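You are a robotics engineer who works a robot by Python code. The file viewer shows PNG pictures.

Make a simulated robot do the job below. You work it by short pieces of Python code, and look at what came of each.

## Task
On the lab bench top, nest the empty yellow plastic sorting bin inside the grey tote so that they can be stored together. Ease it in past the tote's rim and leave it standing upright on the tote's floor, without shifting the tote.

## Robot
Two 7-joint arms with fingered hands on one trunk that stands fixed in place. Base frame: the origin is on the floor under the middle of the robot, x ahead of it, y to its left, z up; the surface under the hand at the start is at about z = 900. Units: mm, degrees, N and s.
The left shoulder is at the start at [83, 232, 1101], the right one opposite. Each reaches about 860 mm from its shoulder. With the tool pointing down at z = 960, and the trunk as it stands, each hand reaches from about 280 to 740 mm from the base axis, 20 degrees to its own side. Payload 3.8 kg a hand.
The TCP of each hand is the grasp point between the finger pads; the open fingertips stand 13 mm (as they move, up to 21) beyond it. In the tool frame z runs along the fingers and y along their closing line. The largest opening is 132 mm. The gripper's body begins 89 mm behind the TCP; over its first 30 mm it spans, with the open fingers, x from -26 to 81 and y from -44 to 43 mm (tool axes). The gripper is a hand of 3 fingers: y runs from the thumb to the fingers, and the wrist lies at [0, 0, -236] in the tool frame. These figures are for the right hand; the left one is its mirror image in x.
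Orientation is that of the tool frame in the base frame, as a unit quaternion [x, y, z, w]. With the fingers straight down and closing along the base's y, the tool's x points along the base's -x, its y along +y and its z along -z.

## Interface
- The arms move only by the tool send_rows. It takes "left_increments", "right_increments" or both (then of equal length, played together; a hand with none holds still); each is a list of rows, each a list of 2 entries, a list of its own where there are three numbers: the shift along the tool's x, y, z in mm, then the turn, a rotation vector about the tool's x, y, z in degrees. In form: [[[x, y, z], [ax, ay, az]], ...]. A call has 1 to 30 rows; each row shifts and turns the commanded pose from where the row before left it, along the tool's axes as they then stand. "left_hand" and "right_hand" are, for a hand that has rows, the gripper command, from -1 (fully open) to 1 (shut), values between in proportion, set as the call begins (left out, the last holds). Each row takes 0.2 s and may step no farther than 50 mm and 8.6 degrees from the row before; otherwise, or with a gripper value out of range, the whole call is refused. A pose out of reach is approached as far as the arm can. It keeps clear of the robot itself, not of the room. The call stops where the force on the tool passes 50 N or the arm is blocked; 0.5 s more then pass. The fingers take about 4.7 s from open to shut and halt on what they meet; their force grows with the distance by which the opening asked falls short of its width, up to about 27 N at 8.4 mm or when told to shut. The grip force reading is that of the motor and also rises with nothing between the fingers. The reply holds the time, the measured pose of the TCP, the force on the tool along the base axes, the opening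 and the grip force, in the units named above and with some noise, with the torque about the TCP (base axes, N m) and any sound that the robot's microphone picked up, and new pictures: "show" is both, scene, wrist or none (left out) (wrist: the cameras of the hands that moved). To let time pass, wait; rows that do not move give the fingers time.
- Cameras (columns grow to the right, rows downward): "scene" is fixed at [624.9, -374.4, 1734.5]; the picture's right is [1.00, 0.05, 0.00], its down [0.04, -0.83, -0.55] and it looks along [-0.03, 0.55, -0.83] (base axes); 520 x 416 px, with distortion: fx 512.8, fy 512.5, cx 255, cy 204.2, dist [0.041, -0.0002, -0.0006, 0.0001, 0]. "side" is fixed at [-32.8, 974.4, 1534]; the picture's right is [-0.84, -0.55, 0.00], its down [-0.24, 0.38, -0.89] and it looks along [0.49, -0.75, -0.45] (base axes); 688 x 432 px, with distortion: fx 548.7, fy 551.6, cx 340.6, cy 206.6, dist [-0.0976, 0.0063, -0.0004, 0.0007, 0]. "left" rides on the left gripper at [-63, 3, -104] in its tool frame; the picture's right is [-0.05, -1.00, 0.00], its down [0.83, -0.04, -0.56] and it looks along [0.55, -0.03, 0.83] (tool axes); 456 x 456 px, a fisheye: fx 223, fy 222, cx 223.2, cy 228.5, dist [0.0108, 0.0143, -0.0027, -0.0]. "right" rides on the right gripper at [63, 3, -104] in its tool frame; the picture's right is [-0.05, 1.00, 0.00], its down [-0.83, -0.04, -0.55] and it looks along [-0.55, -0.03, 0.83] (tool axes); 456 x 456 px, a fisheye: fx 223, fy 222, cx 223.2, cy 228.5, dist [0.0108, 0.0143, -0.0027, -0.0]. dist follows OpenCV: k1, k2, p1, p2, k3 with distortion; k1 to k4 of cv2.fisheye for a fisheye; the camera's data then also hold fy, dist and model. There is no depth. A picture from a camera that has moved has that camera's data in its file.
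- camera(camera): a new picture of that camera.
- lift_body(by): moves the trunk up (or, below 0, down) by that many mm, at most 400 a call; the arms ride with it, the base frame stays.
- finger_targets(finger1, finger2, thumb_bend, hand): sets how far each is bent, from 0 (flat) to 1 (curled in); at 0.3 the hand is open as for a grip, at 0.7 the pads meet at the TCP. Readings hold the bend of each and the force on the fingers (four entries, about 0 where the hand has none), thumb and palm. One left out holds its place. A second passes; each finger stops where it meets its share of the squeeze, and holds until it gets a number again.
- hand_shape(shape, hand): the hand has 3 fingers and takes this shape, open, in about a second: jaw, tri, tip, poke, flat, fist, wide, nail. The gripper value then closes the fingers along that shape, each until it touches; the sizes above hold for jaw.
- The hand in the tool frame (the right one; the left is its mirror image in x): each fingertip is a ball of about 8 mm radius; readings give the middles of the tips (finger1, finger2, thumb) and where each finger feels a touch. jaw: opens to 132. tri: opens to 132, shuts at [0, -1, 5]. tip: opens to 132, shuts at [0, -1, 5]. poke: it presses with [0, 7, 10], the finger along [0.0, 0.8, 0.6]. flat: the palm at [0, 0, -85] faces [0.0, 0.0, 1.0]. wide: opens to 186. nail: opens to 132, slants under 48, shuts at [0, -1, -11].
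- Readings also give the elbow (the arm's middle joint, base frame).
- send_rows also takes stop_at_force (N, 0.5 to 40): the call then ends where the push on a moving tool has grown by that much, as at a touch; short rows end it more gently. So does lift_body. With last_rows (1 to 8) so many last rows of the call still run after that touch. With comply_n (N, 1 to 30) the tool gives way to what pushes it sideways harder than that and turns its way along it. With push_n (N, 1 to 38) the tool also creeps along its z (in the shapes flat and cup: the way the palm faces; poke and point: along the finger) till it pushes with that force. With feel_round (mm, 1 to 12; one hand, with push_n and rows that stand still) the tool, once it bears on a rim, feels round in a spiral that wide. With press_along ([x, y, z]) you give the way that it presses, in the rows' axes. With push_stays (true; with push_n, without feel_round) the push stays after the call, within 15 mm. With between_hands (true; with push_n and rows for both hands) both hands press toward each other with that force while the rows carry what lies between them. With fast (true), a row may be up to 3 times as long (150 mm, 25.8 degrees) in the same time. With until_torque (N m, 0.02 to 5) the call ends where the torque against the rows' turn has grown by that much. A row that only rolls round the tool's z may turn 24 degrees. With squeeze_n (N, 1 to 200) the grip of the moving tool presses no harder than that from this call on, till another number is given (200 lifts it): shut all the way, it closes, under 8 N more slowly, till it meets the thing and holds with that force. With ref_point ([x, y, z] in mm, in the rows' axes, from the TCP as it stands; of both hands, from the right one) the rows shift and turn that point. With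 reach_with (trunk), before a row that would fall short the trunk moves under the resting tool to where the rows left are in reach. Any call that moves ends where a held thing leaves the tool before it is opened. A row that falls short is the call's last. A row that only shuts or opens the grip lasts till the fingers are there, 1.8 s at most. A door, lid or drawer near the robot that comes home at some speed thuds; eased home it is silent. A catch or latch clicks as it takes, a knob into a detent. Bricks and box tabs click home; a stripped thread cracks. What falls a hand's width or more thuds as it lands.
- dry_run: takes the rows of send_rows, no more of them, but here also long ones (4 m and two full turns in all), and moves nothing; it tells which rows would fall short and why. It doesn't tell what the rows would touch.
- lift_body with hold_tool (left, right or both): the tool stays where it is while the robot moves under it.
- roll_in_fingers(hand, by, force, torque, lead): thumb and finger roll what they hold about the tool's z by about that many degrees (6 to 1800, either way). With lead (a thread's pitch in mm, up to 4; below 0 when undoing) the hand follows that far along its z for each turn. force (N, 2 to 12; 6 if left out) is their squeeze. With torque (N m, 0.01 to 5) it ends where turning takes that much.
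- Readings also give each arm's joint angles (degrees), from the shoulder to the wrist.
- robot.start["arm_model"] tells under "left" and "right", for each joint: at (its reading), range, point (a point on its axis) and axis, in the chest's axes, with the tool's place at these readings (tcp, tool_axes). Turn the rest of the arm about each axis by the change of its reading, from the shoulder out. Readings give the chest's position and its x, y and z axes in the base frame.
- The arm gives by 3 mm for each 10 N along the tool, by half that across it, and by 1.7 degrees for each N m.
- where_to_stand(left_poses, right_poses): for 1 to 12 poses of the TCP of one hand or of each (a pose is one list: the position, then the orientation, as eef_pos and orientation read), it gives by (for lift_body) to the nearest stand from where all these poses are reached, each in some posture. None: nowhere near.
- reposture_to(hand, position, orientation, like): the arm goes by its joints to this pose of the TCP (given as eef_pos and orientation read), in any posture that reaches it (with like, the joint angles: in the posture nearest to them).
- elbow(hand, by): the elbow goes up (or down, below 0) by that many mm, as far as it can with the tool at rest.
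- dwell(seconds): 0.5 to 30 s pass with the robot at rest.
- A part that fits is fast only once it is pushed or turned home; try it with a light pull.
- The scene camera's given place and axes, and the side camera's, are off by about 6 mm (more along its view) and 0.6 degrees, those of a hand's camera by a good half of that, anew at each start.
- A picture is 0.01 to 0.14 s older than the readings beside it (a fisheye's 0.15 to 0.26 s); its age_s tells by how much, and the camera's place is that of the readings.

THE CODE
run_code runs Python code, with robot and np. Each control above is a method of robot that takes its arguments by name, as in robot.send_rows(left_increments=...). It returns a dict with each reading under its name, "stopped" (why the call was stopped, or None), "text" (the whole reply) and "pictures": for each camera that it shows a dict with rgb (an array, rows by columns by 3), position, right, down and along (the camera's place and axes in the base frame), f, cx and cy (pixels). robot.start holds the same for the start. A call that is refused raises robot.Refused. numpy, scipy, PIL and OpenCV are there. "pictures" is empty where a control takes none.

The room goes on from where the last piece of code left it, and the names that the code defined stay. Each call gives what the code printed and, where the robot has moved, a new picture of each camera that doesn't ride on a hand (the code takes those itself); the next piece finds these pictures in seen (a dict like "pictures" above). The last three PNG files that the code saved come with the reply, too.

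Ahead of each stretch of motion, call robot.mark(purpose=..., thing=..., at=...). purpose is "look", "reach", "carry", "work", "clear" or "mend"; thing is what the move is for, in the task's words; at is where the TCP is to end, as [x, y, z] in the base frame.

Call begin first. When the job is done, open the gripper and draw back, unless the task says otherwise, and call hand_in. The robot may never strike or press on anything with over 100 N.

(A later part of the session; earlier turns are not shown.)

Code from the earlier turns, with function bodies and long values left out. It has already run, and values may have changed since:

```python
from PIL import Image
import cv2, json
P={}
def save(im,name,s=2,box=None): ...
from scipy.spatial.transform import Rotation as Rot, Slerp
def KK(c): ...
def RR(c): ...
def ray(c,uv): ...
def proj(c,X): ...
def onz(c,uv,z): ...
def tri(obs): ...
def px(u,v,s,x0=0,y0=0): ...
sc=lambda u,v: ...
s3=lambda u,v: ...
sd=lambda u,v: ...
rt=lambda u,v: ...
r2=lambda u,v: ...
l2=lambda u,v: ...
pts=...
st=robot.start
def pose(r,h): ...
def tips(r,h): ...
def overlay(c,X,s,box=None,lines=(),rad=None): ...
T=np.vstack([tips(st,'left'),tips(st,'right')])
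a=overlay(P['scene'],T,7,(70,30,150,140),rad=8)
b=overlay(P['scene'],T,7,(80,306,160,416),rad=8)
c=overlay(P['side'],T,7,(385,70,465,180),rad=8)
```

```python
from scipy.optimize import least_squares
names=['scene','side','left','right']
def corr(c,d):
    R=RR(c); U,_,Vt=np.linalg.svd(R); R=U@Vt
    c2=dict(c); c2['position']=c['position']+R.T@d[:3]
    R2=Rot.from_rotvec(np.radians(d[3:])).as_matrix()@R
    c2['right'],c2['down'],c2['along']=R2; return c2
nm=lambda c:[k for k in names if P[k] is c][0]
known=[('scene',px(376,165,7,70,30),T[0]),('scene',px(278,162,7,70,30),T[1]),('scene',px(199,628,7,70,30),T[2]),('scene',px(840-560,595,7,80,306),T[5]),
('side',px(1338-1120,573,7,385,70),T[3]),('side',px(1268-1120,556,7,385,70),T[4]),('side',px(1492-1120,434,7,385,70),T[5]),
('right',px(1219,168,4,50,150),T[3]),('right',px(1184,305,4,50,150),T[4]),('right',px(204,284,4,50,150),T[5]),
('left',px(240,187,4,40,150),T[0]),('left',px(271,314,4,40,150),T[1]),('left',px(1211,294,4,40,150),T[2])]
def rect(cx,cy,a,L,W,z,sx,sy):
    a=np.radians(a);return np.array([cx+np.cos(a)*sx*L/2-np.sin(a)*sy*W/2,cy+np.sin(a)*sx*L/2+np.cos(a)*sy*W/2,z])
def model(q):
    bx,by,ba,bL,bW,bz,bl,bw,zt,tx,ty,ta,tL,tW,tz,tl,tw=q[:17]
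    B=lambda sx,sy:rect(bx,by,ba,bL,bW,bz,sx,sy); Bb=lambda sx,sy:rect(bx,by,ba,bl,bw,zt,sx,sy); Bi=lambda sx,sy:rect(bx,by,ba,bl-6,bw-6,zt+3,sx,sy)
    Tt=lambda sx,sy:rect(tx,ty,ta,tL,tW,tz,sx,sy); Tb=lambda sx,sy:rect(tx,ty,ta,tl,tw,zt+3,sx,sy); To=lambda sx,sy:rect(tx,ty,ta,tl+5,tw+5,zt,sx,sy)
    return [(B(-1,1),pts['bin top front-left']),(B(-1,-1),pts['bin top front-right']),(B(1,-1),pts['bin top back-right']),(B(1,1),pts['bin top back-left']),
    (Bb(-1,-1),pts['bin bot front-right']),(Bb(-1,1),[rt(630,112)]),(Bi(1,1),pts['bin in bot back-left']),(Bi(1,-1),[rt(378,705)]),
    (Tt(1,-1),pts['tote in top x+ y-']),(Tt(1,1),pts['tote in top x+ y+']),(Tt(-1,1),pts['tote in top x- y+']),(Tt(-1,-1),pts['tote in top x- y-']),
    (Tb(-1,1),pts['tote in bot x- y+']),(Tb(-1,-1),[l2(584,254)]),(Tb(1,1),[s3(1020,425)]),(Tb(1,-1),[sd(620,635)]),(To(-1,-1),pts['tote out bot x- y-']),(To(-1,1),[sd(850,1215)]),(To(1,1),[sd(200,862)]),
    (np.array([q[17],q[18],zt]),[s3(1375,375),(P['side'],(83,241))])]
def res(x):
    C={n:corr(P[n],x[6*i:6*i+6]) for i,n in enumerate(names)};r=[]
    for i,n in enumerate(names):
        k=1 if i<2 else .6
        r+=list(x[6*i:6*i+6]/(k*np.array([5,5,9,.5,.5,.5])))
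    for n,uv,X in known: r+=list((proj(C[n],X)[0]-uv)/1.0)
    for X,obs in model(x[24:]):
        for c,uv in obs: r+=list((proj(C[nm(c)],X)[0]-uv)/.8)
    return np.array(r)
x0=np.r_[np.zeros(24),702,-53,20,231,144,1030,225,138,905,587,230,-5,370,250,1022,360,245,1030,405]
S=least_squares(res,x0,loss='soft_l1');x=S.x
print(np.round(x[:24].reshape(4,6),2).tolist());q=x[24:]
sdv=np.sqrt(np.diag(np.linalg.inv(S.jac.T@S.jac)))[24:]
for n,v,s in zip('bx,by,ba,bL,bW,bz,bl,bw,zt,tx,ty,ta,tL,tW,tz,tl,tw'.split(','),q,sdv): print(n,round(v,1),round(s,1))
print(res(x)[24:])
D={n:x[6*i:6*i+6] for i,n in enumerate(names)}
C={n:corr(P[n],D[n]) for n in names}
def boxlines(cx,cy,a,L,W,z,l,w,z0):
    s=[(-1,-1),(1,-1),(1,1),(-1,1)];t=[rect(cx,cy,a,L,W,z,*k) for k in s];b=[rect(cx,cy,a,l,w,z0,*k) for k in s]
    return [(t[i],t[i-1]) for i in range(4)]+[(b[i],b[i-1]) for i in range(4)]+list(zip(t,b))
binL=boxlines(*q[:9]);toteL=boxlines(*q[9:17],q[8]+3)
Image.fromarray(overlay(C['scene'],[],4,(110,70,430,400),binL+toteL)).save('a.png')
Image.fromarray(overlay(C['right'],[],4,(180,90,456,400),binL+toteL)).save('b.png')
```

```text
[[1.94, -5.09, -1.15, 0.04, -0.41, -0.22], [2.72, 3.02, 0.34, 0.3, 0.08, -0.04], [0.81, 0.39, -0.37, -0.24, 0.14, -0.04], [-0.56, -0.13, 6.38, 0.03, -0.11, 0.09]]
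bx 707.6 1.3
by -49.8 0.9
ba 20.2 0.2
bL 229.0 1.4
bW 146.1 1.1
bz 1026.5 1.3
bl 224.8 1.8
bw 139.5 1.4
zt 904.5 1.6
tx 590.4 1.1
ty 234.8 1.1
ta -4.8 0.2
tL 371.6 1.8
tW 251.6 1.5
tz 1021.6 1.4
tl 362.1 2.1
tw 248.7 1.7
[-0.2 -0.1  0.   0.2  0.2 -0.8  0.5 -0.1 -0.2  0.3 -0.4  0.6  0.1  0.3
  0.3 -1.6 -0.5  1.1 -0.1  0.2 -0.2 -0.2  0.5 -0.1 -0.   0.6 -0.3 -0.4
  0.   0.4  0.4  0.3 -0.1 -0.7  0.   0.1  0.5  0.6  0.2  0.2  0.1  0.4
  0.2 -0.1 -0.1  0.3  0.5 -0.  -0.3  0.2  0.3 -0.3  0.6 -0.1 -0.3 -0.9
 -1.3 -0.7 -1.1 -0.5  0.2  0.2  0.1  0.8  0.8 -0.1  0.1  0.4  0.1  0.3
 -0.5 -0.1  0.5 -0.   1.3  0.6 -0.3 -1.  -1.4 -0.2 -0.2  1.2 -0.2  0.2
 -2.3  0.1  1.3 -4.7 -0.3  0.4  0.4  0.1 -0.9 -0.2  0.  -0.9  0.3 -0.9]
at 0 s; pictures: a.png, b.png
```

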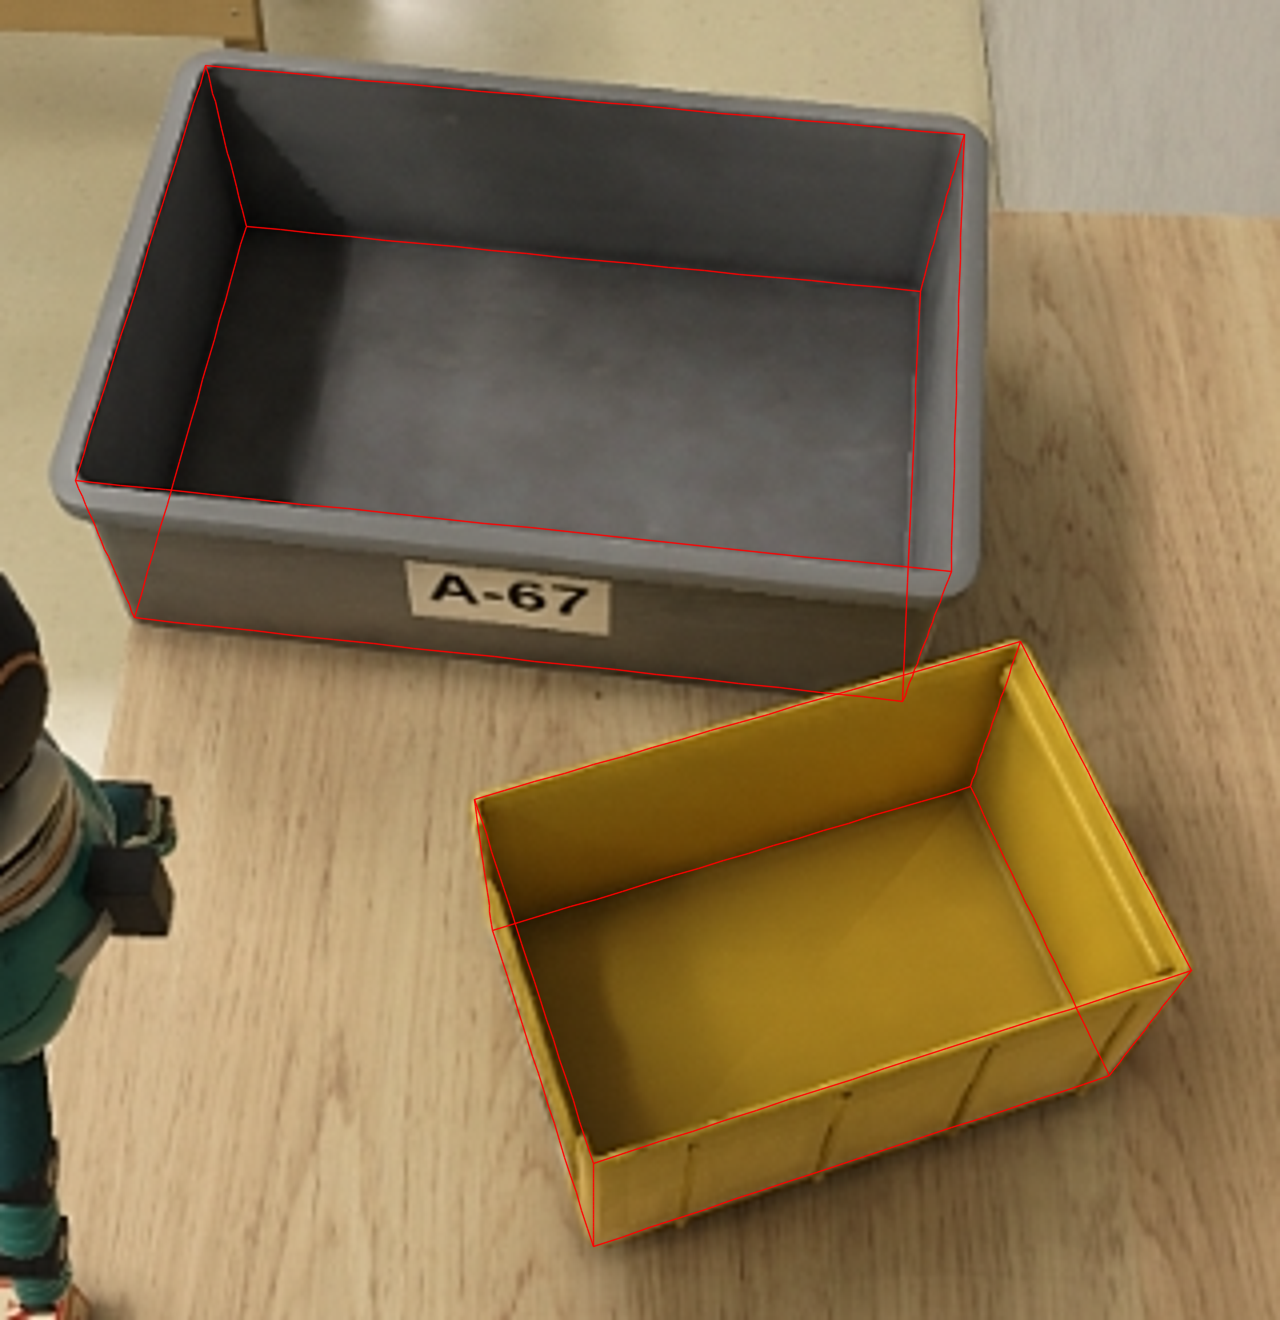

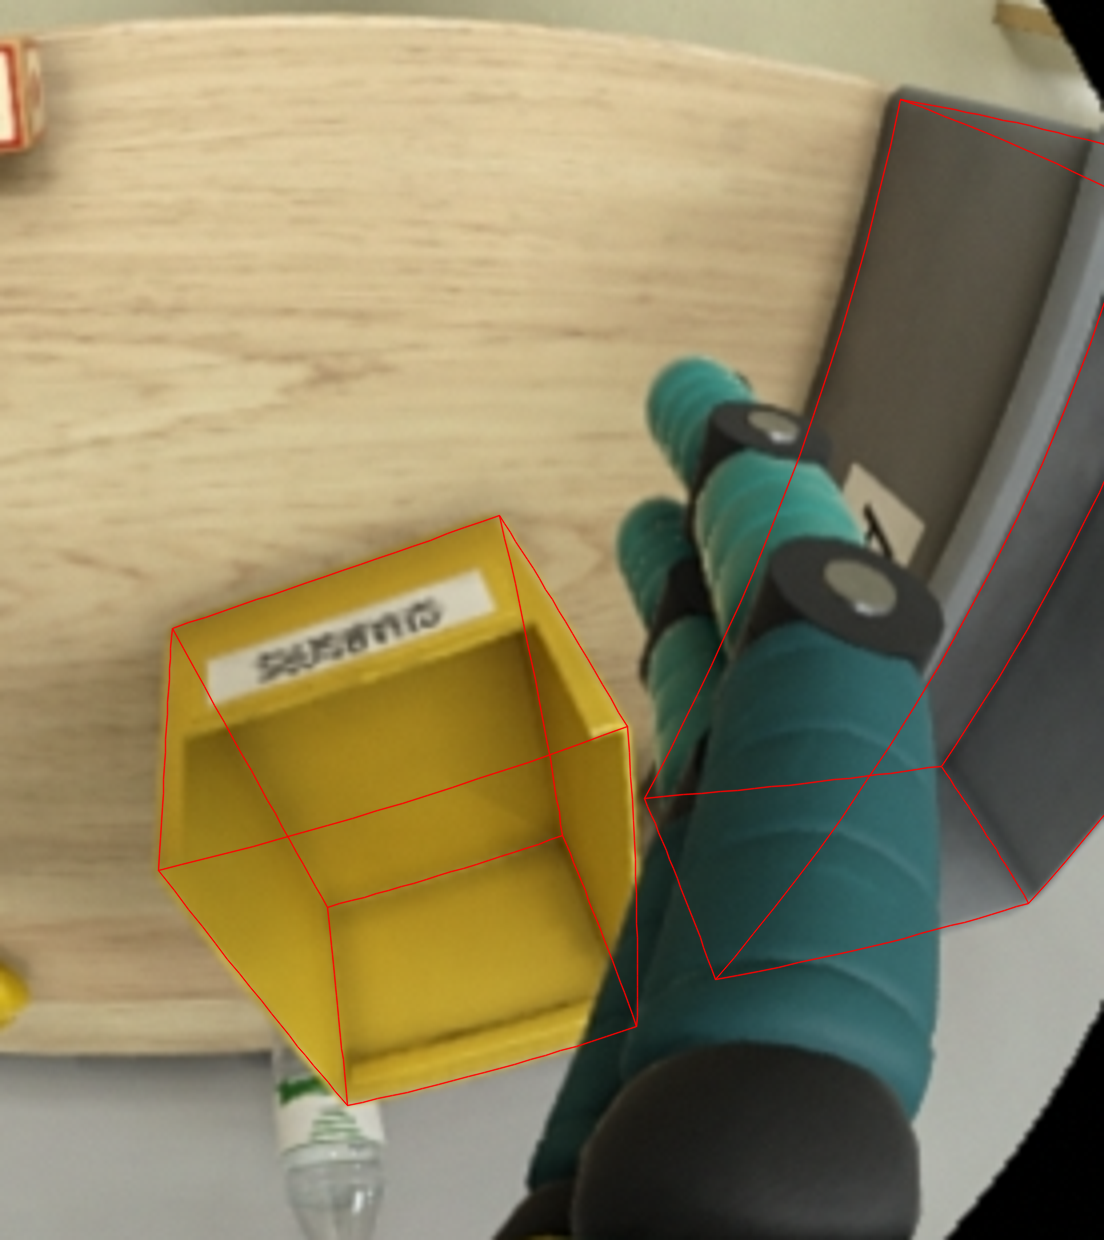

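```python
bc=np.array([q[0],q[1],0]);ba=q[2];bu=np.array([np.cos(np.radians(ba)),np.sin(np.radians(ba)),0]);bv=np.array([-bu[1],bu[0],0]);Z=np.array([0,0,1.])
tc=np.array([q[9],q[10],0]);ta=q[11];tu=np.array([np.cos(np.radians(ta)),np.sin(np.radians(ta)),0]);tv=np.array([-tu[1],tu[0],0])
def onplane(c,uv,p0,n):
    o,d=ray(c,uv);return o+d*((p0-o)@n)/(d@n)
for u,v in [(640,397),(755,410),(873,420),(995,432)]:
    X=onplane(C['side'],sd(u,v)[1],bc+bv*74,bv);print('left rib',round((X-bc)@bu,1),X[2].round(1))
for u,v in [(437,878),(671,800),(890,730),(1103,665)]:
    X=onplane(C['scene'],sc(u,v)[1],bc-bv*74,bv);print('right rib',round((X-bc)@bu,1),X[2].round(1))
p,R=pose(st,'right')
for (u,v),xx in [((1380,348),23),((1292,185),21),((92,483),11),((133,314),9)]:
    X=onplane(C['right'],px(u,v,4,50,150),p+R.apply([xx,0,0]),R.apply([1,0,0]));print('knuckle',R.inv().apply(X-p))
R0=Rot.from_quat([0,1,0,0])
def ori(yaw,tilt,roll=0): return Rot.from_euler('z',yaw,degrees=True)*Rot.from_euler('x',roll,degrees=True)*Rot.from_euler('y',-tilt,degrees=True)*R0
def rows_from(p,R,poses):
    out=[]
    for p2,R2 in poses:
        out.append([R.inv().apply(p2-p).tolist(),np.degrees((R.inv()*R2).as_rotvec()).tolist()]);p,R=p2,R2
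    return out
pL,RL=pose(st,'left')
for tilt in (15,20,25,30):
    Rg=ori(ba,tilt);Rp=ori(ta,tilt)
    G=bc+bu*3+bv*70.5+Z*992; Pl=tc+tu*3+tv*(70.5-8)+Z*995
    pre=G-Rg.apply([0,0,75])
    poses=[(pre,Rg),(G,Rg),(G+Z*40,Rg),(G+Z*150-np.array([30,0,0]),Rg),(Pl+Z*150,Rp),(Pl,Rp),(Pl+Z*120-tu*60,Rp)]
    print(tilt,Rg.apply([0,0,1.])*100,robot.dry_run(left_increments=rows_from(pL,RL,poses))['text'])
```

```text
left rib 98.0 1014.1
left rib 40.2 1012.8
left rib -18.1 1013.2
left rib -77.2 1012.8
right rib -78.1 1012.9
right rib -18.9 1014.4
right rib 38.2 1013.7
right rib 95.8 1010.7
knuckle [ 23.   54.7 -53.4]
knuckle [ 21.   68.  -20.1]
knuckle [ 11.  -56.  -50.2]
knuckle [  9.  -71.1 -17.7]
15 [ 24.3   8.9 -96.6] left hand would fall short: row 4 (row 4: the arm is stretched; short by 20.0 mm and 0.0 degrees; another posture of the arm reaches the last pose; with reach_with the robot looks for a place from which the rows are in reach)
left fingertips at the last pose, as now bent (base frame): [[559.0, 374.0, 1113.0], [536.0, 376.0, 1107.0], [534.0, 227.0, 1111.0]]
20 [ 32.1  11.8 -94. ] every row is in reach
left fingertips at the last pose, as now bent (base frame): [[559.0, 374.0, 1114.0], [536.0, 376.0, 1106.0], [535.0, 227.0, 1111.0]]
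25 [ 39.7  14.6 -90.6] every row is in reach
left fingertips at the last pose, as now bent (base frame): [[559.0, 374.0, 1115.0], [537.0, 376.0, 1105.0], [535.0, 226.0, 1111.0]]
30 [ 46.9  17.3 -86.6] every row is in reach
left fingertips at the last pose, as now bent (base frame): [[559.0, 374.0, 1116.0], [538.0, 376.0, 1104.0], [535.0, 226.0, 1111.0]]
at 0 s; pictures: scene, side
```

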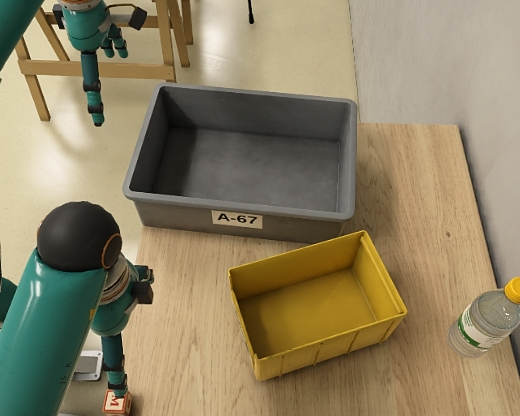

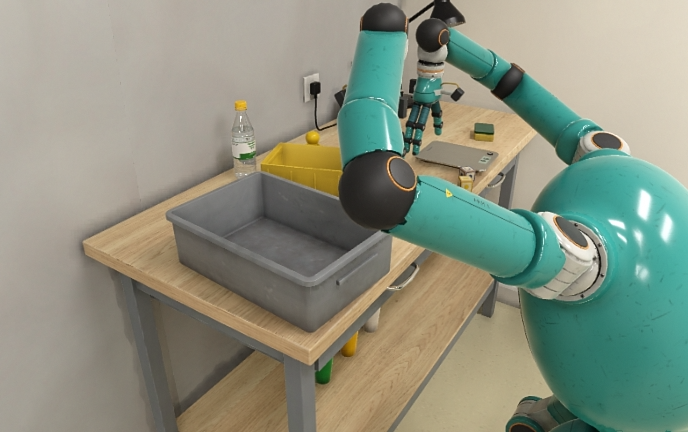

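```python
TILT=22
Rg=ori(ba,TILT)
G=bc+bu*10+bv*70.5+Z*992
pre=G-Rg.apply([0,0,70])
def bez(Ps,s):
    Ps=[np.array(p,float) for p in Ps]
    while len(Ps)>1: Ps=[a*(1-s)+b*s for a,b in zip(Ps,Ps[1:])]
    return Ps[0]
ease=lambda t:t*t*(3-2*t)
def path(Ps,Ra,Rb,n):
    sl=Slerp([0,1],Rot.concatenate([Ra,Rb]))
    return [(bez(Ps,ease(i/n)),sl(ease(i/n))) for i in range(1,n+1)]
poses=path([pL,pre-Rg.apply([0,0,75]),pre],RL,Rg,16)
rows=rows_from(pL,RL,poses)
print(max(np.linalg.norm(r[0]) for r in rows),max(np.linalg.norm(r[1]) for r in rows))
t=robot.dry_run(left_increments=rows)['text'];print(t)
if 'every row is in reach' in t:
    robot.mark(purpose='reach',thing='yellow plastic sorting bin',at=G.tolist())
    r=robot.send_rows(left_increments=rows,left_hand=0.3,show='wrist');print(r['text'])
    cmd=poses[-1]
    cl=corr(robot.camera(camera='left')['pictures']['left'],D['left'])
    Image.fromarray(overlay(cl,[G],3,None,binL)).save('a.png')
```

```text
44.99287624985989 2.7703535247610236
every row is in reach
left fingertips at the last pose, as now bent (base frame): [[655.0, 84.0, 1056.0], [634.0, 76.0, 1047.0], [696.0, -60.0, 1052.0]]
clock: 3.7
left_eef_pos: [669.5, 9.8, 1056.2]
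left_orientation: [-0.172, 0.967, 0.034, 0.186]
left_ft_force: [-0.2, 0.0, 0.0]
left_moment: [0.03, -0.02, 0.03]
left_finger_gap: 46.2
left_gripper_force: 0.2
left_shape: jaw
left_bend: [0.56, 0.56, 0.56]
left_finger forces: [0.1, 0.0, 0.1, 0.0, 0.1, 0.1]
left_fingertips: [[-12.1, 30.3, 4.7], [11.2, 30.3, 4.3], [-0.2, -31.4, 4.8]]
left_joint angles: [139.3, 27.7, -89.5, 48.4, -84.9, 89.9, -20.8]
left_elbow: [380.3, 190.4, 1220.0]
right_eef_pos: [458.9, -143.8, 1092.0]
right_orientation: [0.0, 1.0, 0.0, 0.0]
right_ft_force: [0.8, -0.2, -0.7]
right_moment: [-0.03, -0.04, -0.01]
right_finger_gap: 131.9
right_gripper_force: 0.1
right_shape: jaw
right_bend: [0.3, 0.3, 0.3]
right_finger forces: [0.0, 0.0, 0.0, 0.0, 0.0, 0.0]
right_fingertips: [[12.6, 74.2, 4.6], [-12.7, 74.2, 4.9], [-0.1, -74.9, 4.3]]
right_joint angles: [123.5, 61.5, -54.0, 98.2, 111.3, -115.3, -17.7]
right_elbow: [353.1, -385.4, 1192.3]
left joints allow a turn about the tool's z of: [150.0, -190.0]
trunk travel left (down, up): [-383.0, 98.0]
chest position: [38.9, -0.1, 1081.4]
chest axes: [[0.8989, 0.0, -0.4381], [0.0, 1.0, 0.0], [0.4381, 0.0, 0.8989]]
at 4 s; pictures: scene, side, a.png
```

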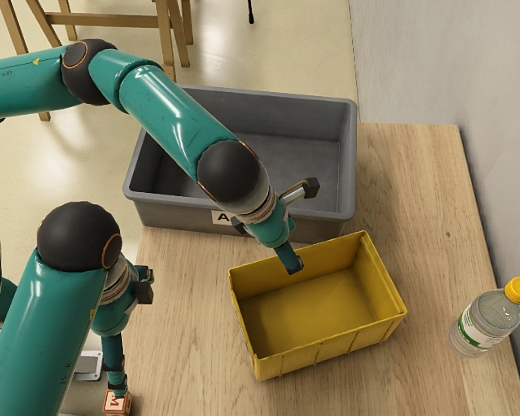

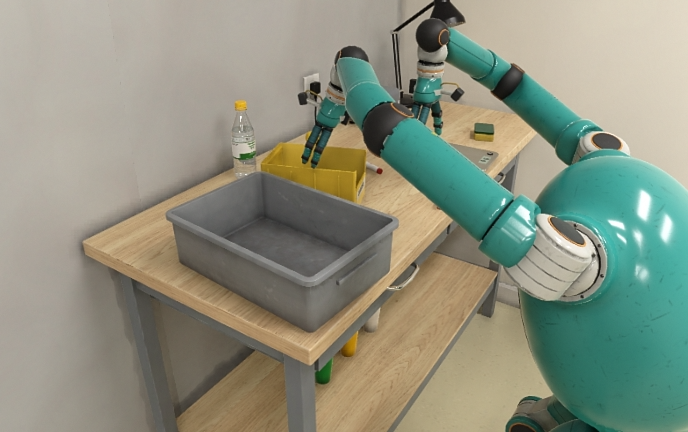

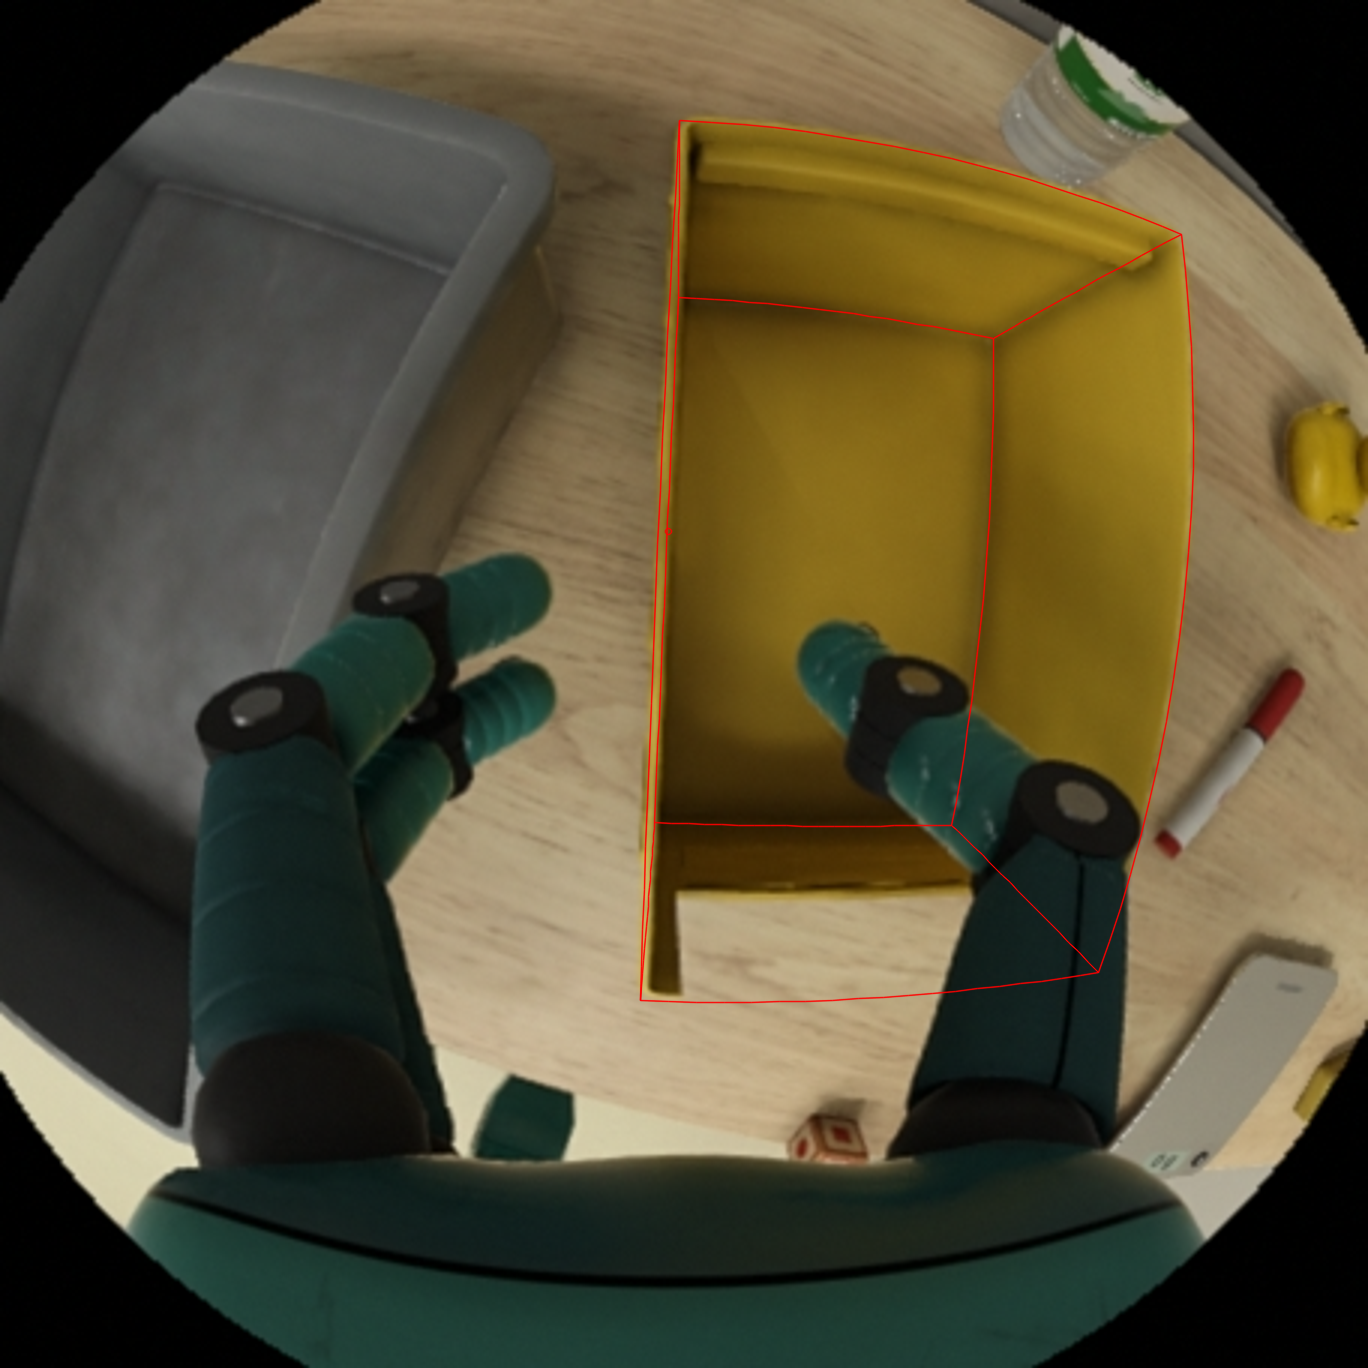

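```python
p,R=pose(r,'left')
for (u,v),xx in [((310,1130),-24),((256,707),-23),((400,593),-21),((1000,1180),-12),((1082,802),-11),((920,681),-9)]:
    X=onplane(cl,px(u,v,3),p+R.apply([xx,0,0]),R.apply([1,0,0]));print('knuckle',R.inv().apply(X-p))
Image.fromarray(overlay(cl,tips(r,'left'),4,(50,160,400,400),rad=8)).save('a.png')
save(seen['side']['rgb'],'b.png',8,(255,60,385,210))
```

```text
knuckle [-24.   22.9 -92.9]
knuckle [-23.   47.6 -50.6]
knuckle [-21.   41.8 -17.9]
knuckle [-12.  -23.6 -92.7]
knuckle [-11.  -52.5 -48.5]
knuckle [ -9.  -38.9 -17.4]
at 4 s; pictures: a.png, b.png
```

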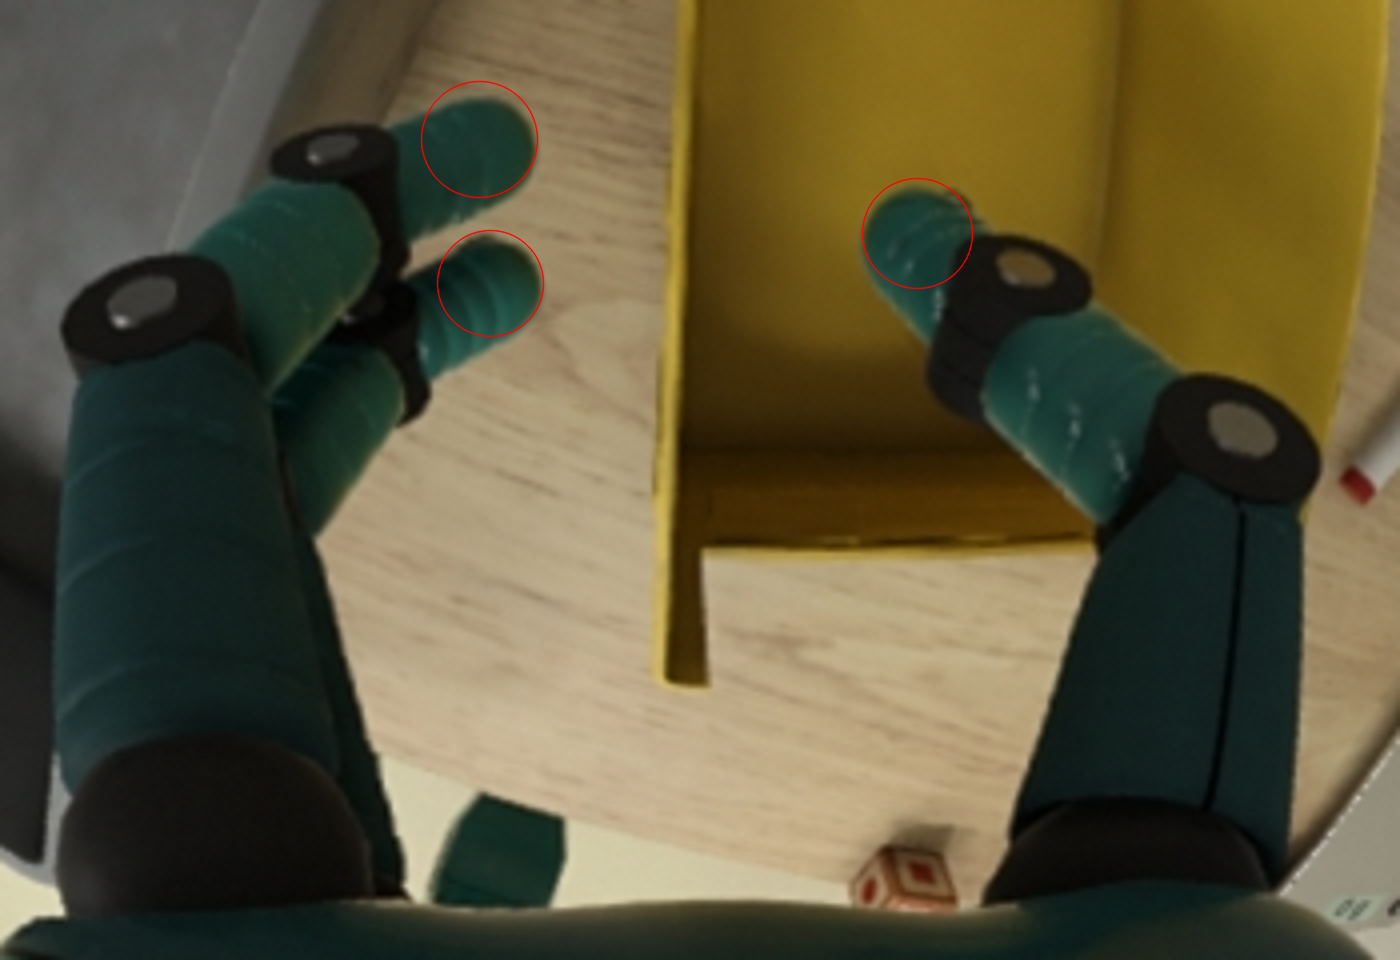

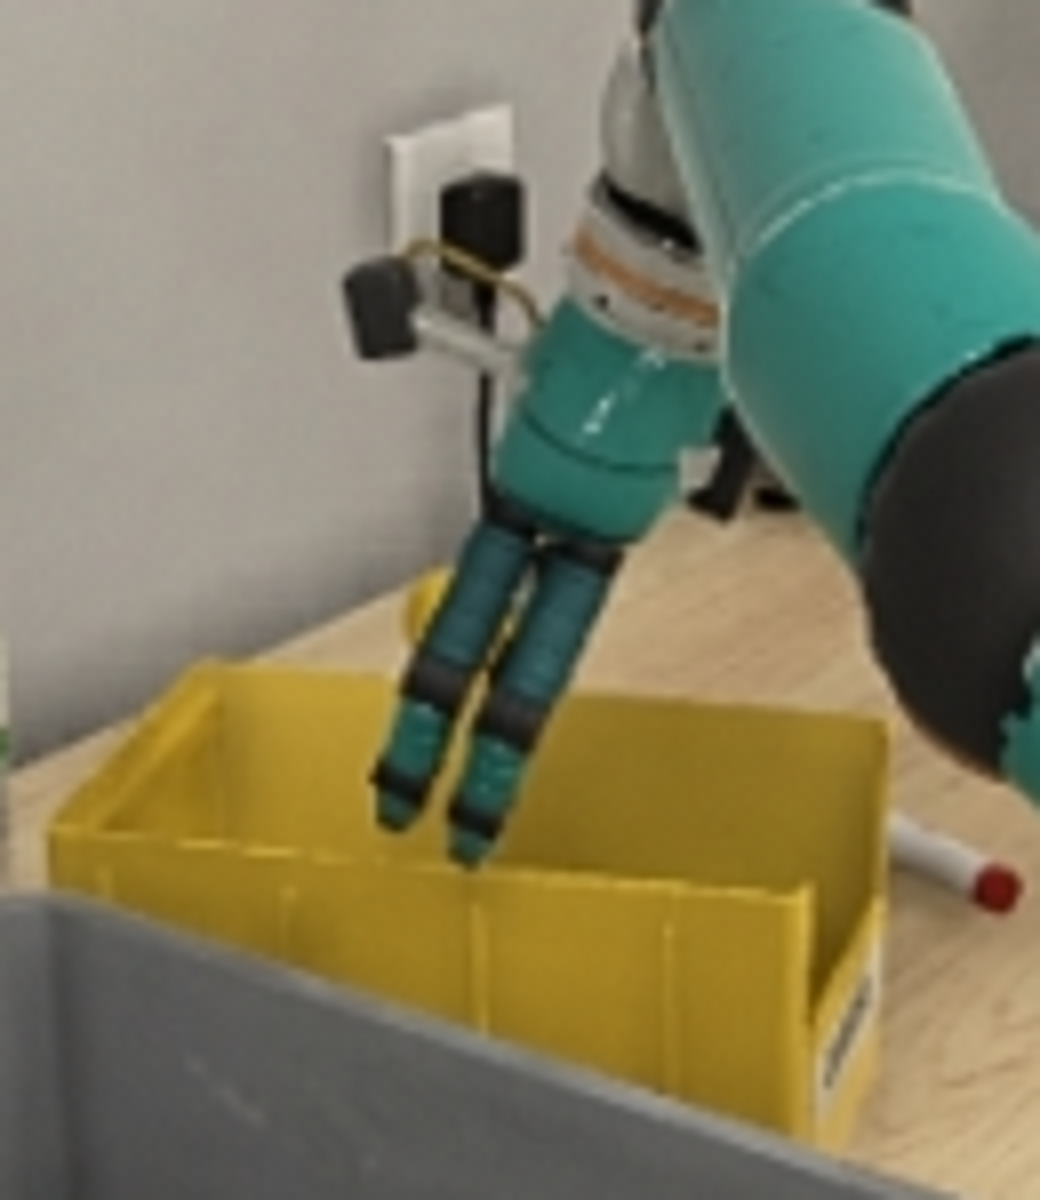

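```python
for uv in [(553,180),(520,255),(440,400),(365,545),(503,185),(400,370),(320,545)]:
    X=onz(cl,px(*uv,3),1021.6);print('tote rim',uv,round((X-tc)@tu,1),round((X-tc)@tv,1))
def hand_balls(gap):
    a=np.radians(np.interp(gap,[3,46],[12.3,0]));out=[]
    for xs,ch,sg in [((-12,12),np.array([[22.9,-92.9],[47.6,-50.6],[41.8,-17.9],[30.3,4.6]]),1),((0,),np.array([[-23.6,-92.7],[-52.5,-48.5],[-38.9,-17.4],[-31.4,4.8]]),-1)]:
        c_,s_=np.cos(a*sg),np.sin(a*sg);d=ch-ch[0];ch2=ch[0]+np.c_[c_*d[:,0]-s_*d[:,1],s_*d[:,0]+c_*d[:,1]]
        for xx in xs:
            for i in range(3):
                for t in np.linspace(0,1,8):
                    yz=ch2[i]*(1-t)+ch2[i+1]*t;out.append([xx,*yz,[11,10,8.5][i]])
    return np.array(out)
def tote_clear(p,R,gap):
    B=hand_balls(gap);W=p+R.apply(B[:,:3]);v=np.abs((W-tc)@tv)
    dv=np.maximum(0,np.maximum(124.5-v,v-139));dz=np.maximum(0,W[:,2]-1022)
    return (np.hypot(dv,dz)-B[:,3]).min()
TILT=18;ROLL=13
grip=lambda yaw:ori(yaw,TILT)*Rot.from_euler('x',ROLL,degrees=True)
Rg2=grip(ba);print('tool z',Rg2.apply([0,0,100.])@bu,Rg2.apply([0,0,100.])@bv)
tipm=np.array([0,-.5,4.5])
Tg=bc+bu*10+bv*69.7+Z*951
G2=Tg-Rg2.apply(tipm)
mid=(cmd[0]+G2)/2
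poses=path([cmd[0],mid,G2],cmd[1],Rg2,10)
for p_,R_ in poses: print(p_,round(tote_clear(p_,R_,46),1),round(tote_clear(p_,R_,26),1))
Rp2=grip(ta);OFF=-27
Pl=tc+tu*10+tv*(69.7+OFF)+Z*954-Rp2.apply(tipm)
print('place',Pl,tote_clear(Pl,Rp2,3),tote_clear(Pl,Rp2,26))
print(robot.dry_run(left_increments=rows_from(*cmd,poses+[(G2+Z*40,Rg2),(G2+Z*155,Rg2),(Pl+Z*155,Rp2),(Pl,Rp2),(Pl+Z*170-tu*55,Rp2)]))['text'])
```

```text
tote rim (553, 180) 186.2 -138.8
tote rim (520, 255) 164.1 -142.3
tote rim (440, 400) 123.5 -142.7
tote rim (365, 545) 84.3 -141.1
tote rim (503, 185) 180.2 -127.9
tote rim (400, 370) 126.3 -129.4
tote rim (320, 545) 79.1 -129.5
tool z 30.109690882885626 -22.495105434386502
[ 668.7   11.  1054.1] 46.3 53.6
[ 670.4   11.7 1046.3] 41.2 49.1
[ 673.    12.8 1034.9] 35.2 41.4
[ 676.2   14.  1021.1] 26.3 32.1
[ 679.6   15.4 1006. ] 19.6 25.6
[683.   16.8 990.9] 14.3 17.9
[686.2  18.  977.1] 8.2 12.3
[688.8  19.1 965.7] 5.7 9.8
[690.5  19.8 957.9] 4.0 8.1
[691.2  20.  955.1] 3.4 7.5
place [602.8 278.1 958.1] 21.83590643559002 16.272873494096032
every row is in reach
left fingertips at the last pose, as now bent (base frame): [[566.0, 310.0, 1120.0], [543.0, 312.0, 1113.0], [545.0, 250.0, 1131.0]]
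at 4 s; pictures: scene, side
```

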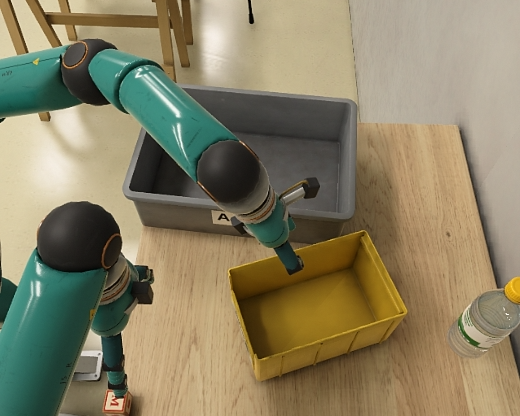

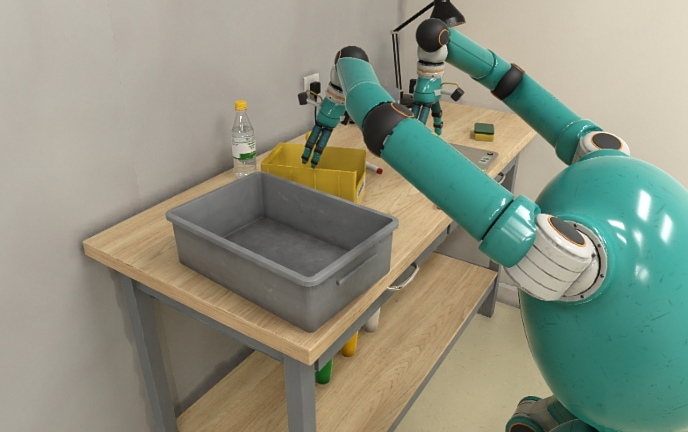

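```python
def tote_clear(p,R,gap):
    B=hand_balls(gap)
    th=np.linspace(0,2*np.pi,40)
    B=np.vstack([B]+[np.c_[28*np.sign(np.cos(th))*np.abs(np.cos(th))**.7,45*np.sign(np.sin(th))*np.abs(np.sin(th))**.7,np.full(40,z),np.zeros(40)] for z in (-89,-105,-120)])
    W=p+R.apply(B[:,:3]);v=np.abs((W-tc)@tv)
    dv=np.maximum(0,np.maximum(125-v,v-142.5));dz=np.maximum(0,W[:,2]-1022)
    return (np.hypot(dv,dz)-B[:,3]).min()
ROLL=8;Rg2=grip(ba);G2=Tg-Rg2.apply(tipm)
poses=path([cmd[0],G2],cmd[1],Rg2,10)
cl_=[round(tote_clear(p_,R_,22),1) for p_,R_ in poses];print(cl_)
if min(cl_)>7:
    robot.mark(purpose='reach',thing='yellow plastic sorting bin',at=G2.tolist())
    r=robot.send_rows(left_increments=rows_from(*cmd,poses),left_hand=0.67);print(r['text'])
    cmd=poses[-1]
    cl=corr(robot.camera(camera='left')['pictures']['left'],D['left'])
    Image.fromarray(overlay(cl,[Tg],3,None,binL)).save('a.png')
```

```text
[np.float64(52.2), np.float64(47.7), np.float64(40.4), np.float64(31.1), np.float64(25.0), np.float64(19.1), np.float64(12.9), np.float64(10.8), np.float64(9.4), np.float64(8.9)]
clock: 6.0
left_eef_pos: [691.0, 19.6, 953.8]
left_orientation: [-0.163, 0.972, -0.039, 0.162]
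left_ft_force: [-0.8, 0.3, 0.5]
left_moment: [-0.01, 0.0, -0.01]
left_finger_gap: 21.7
left_gripper_force: 0.0
left_shape: jaw
left_bend: [0.64, 0.64, 0.64]
left_finger forces: [0.1, 0.1, 0.0, 0.0, 0.1, 0.1]
left_fingertips: [[-12.4, 19.2, 5.1], [11.9, 19.1, 4.7], [0.8, -20.2, 3.7]]
left_joint angles: [128.4, 33.2, -89.6, 56.5, -85.3, 75.6, -19.4]
left_elbow: [399.6, 230.3, 1174.8]
right_eef_pos: [458.8, -143.8, 1091.9]
right_orientation: [0.0, 1.0, 0.0, 0.0]
right_ft_force: [-0.9, -0.4, 0.3]
right_moment: [0.03, -0.02, -0.01]
right_finger_gap: 131.9
right_gripper_force: 0.1
right_shape: jaw
right_bend: [0.3, 0.3, 0.3]
right_finger forces: [0.0, 0.0, 0.1, 0.0, 0.0, 0.0]
right_fingertips: [[12.6, 74.2, 4.6], [-12.7, 74.2, 4.9], [-0.1, -74.9, 4.3]]
right_joint angles: [123.2, 61.5, -54.1, 98.3, 111.2, -115.1, -17.8]
right_elbow: [355.0, -390.8, 1191.9]
left joints allow a turn about the tool's z of: [150.0, -190.0]
trunk travel left (down, up): [-383.0, 98.0]
chest position: [38.7, -0.1, 1083.9]
chest axes: [[0.8999, 0.0, -0.4361], [0.0, 1.0, 0.0], [0.4361, 0.0, 0.8999]]
at 6 s; pictures: scene, side, a.png
```

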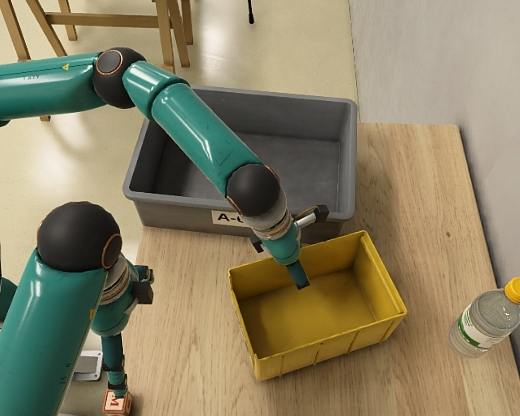

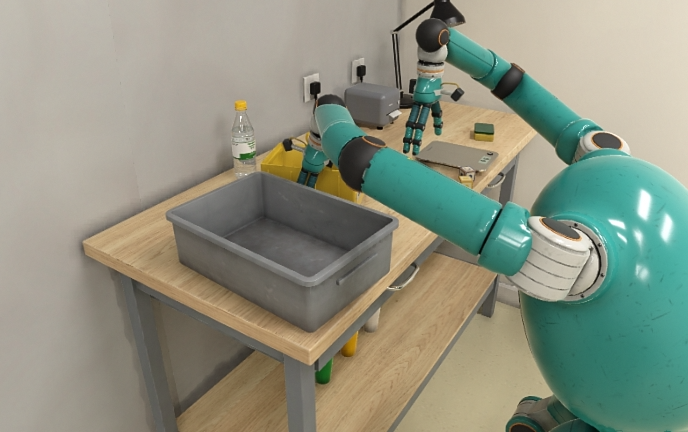

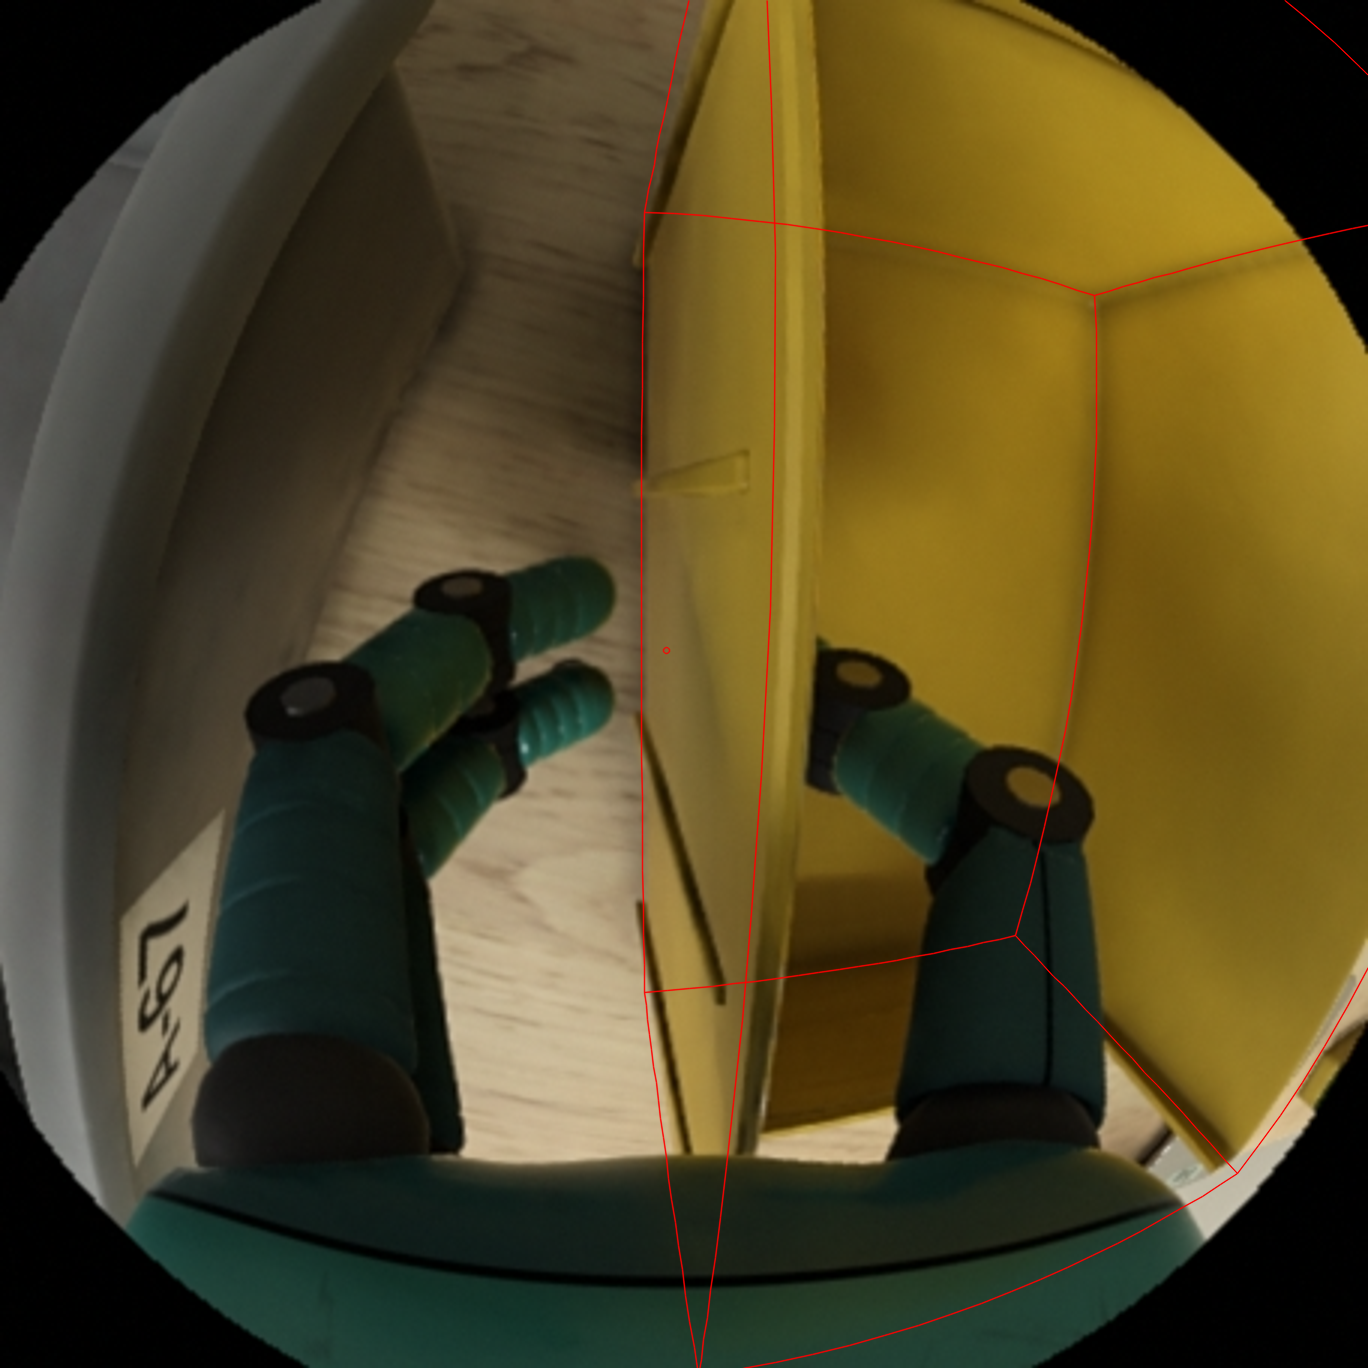

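```python
zero=[[0,0,0],[0,0,0]]
r=robot.send_rows(left_increments=[zero]*3,left_hand=1);print(r['text'])
r_grip=r
cl0=corr(robot.camera(camera='left')['pictures']['left'],D['left'])
Image.fromarray(overlay(cl0,[Tg],2,None,binL)).save('a.png')
```

```text
clock: 8.4
left_eef_pos: [691.4, 18.7, 954.8]
left_orientation: [-0.163, 0.972, -0.037, 0.162]
left_ft_force: [0.3, -1.7, -0.3]
left_mean force: [0.04, -0.04, 0.19]
left_moment: [0.1, 0.03, 0.01]
left_finger_gap: 0.1
left_gripper_force: 26.6
left_shape: jaw
left_bend: [0.71, 0.71, 0.71]
left_finger forces: [12.2, 12.9, 0.0, 0.0, 25.3, 0.1]
left_fingertips: [[-11.9, 7.0, 5.2], [11.6, 6.9, 5.3], [0.1, -6.6, 3.5]]
left_touch: [[-12.0, 2.4, 5.5], [11.2, 1.9, 4.7], [-0.2, 0.1, 3.4]]
left_joint angles: [128.5, 33.0, -89.6, 56.2, -85.2, 75.8, -19.6]
left_elbow: [397.5, 229.8, 1173.7]
right_eef_pos: [459.1, -143.7, 1092.0]
right_orientation: [0.0, 1.0, 0.0, 0.0]
right_ft_force: [-0.1, -0.1, 0.4]
right_mean force: [-0.08, 0.08, -0.01]
right_moment: [-0.02, 0.02, 0.03]
right_finger_gap: 131.9
right_gripper_force: 0.0
right_shape: jaw
right_bend: [0.3, 0.3, 0.3]
right_finger forces: [0.0, 0.0, 0.0, 0.0, 0.0, 0.0]
right_fingertips: [[12.6, 74.2, 4.6], [-12.7, 74.2, 4.9], [-0.1, -74.9, 4.3]]
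right_joint angles: [123.2, 61.5, -54.1, 98.3, 111.2, -115.2, -17.8]
right_elbow: [355.0, -390.8, 1191.9]
left joints allow a turn about the tool's z of: [150.0, -190.0]
trunk travel left (down, up): [-383.0, 98.0]
chest position: [38.9, -0.1, 1083.9]
chest axes: [[0.8998, 0.0, -0.4363], [0.0, 1.0, 0.0], [0.4363, 0.0, 0.8998]]
at 8 s; pictures: scene, side, a.png
```

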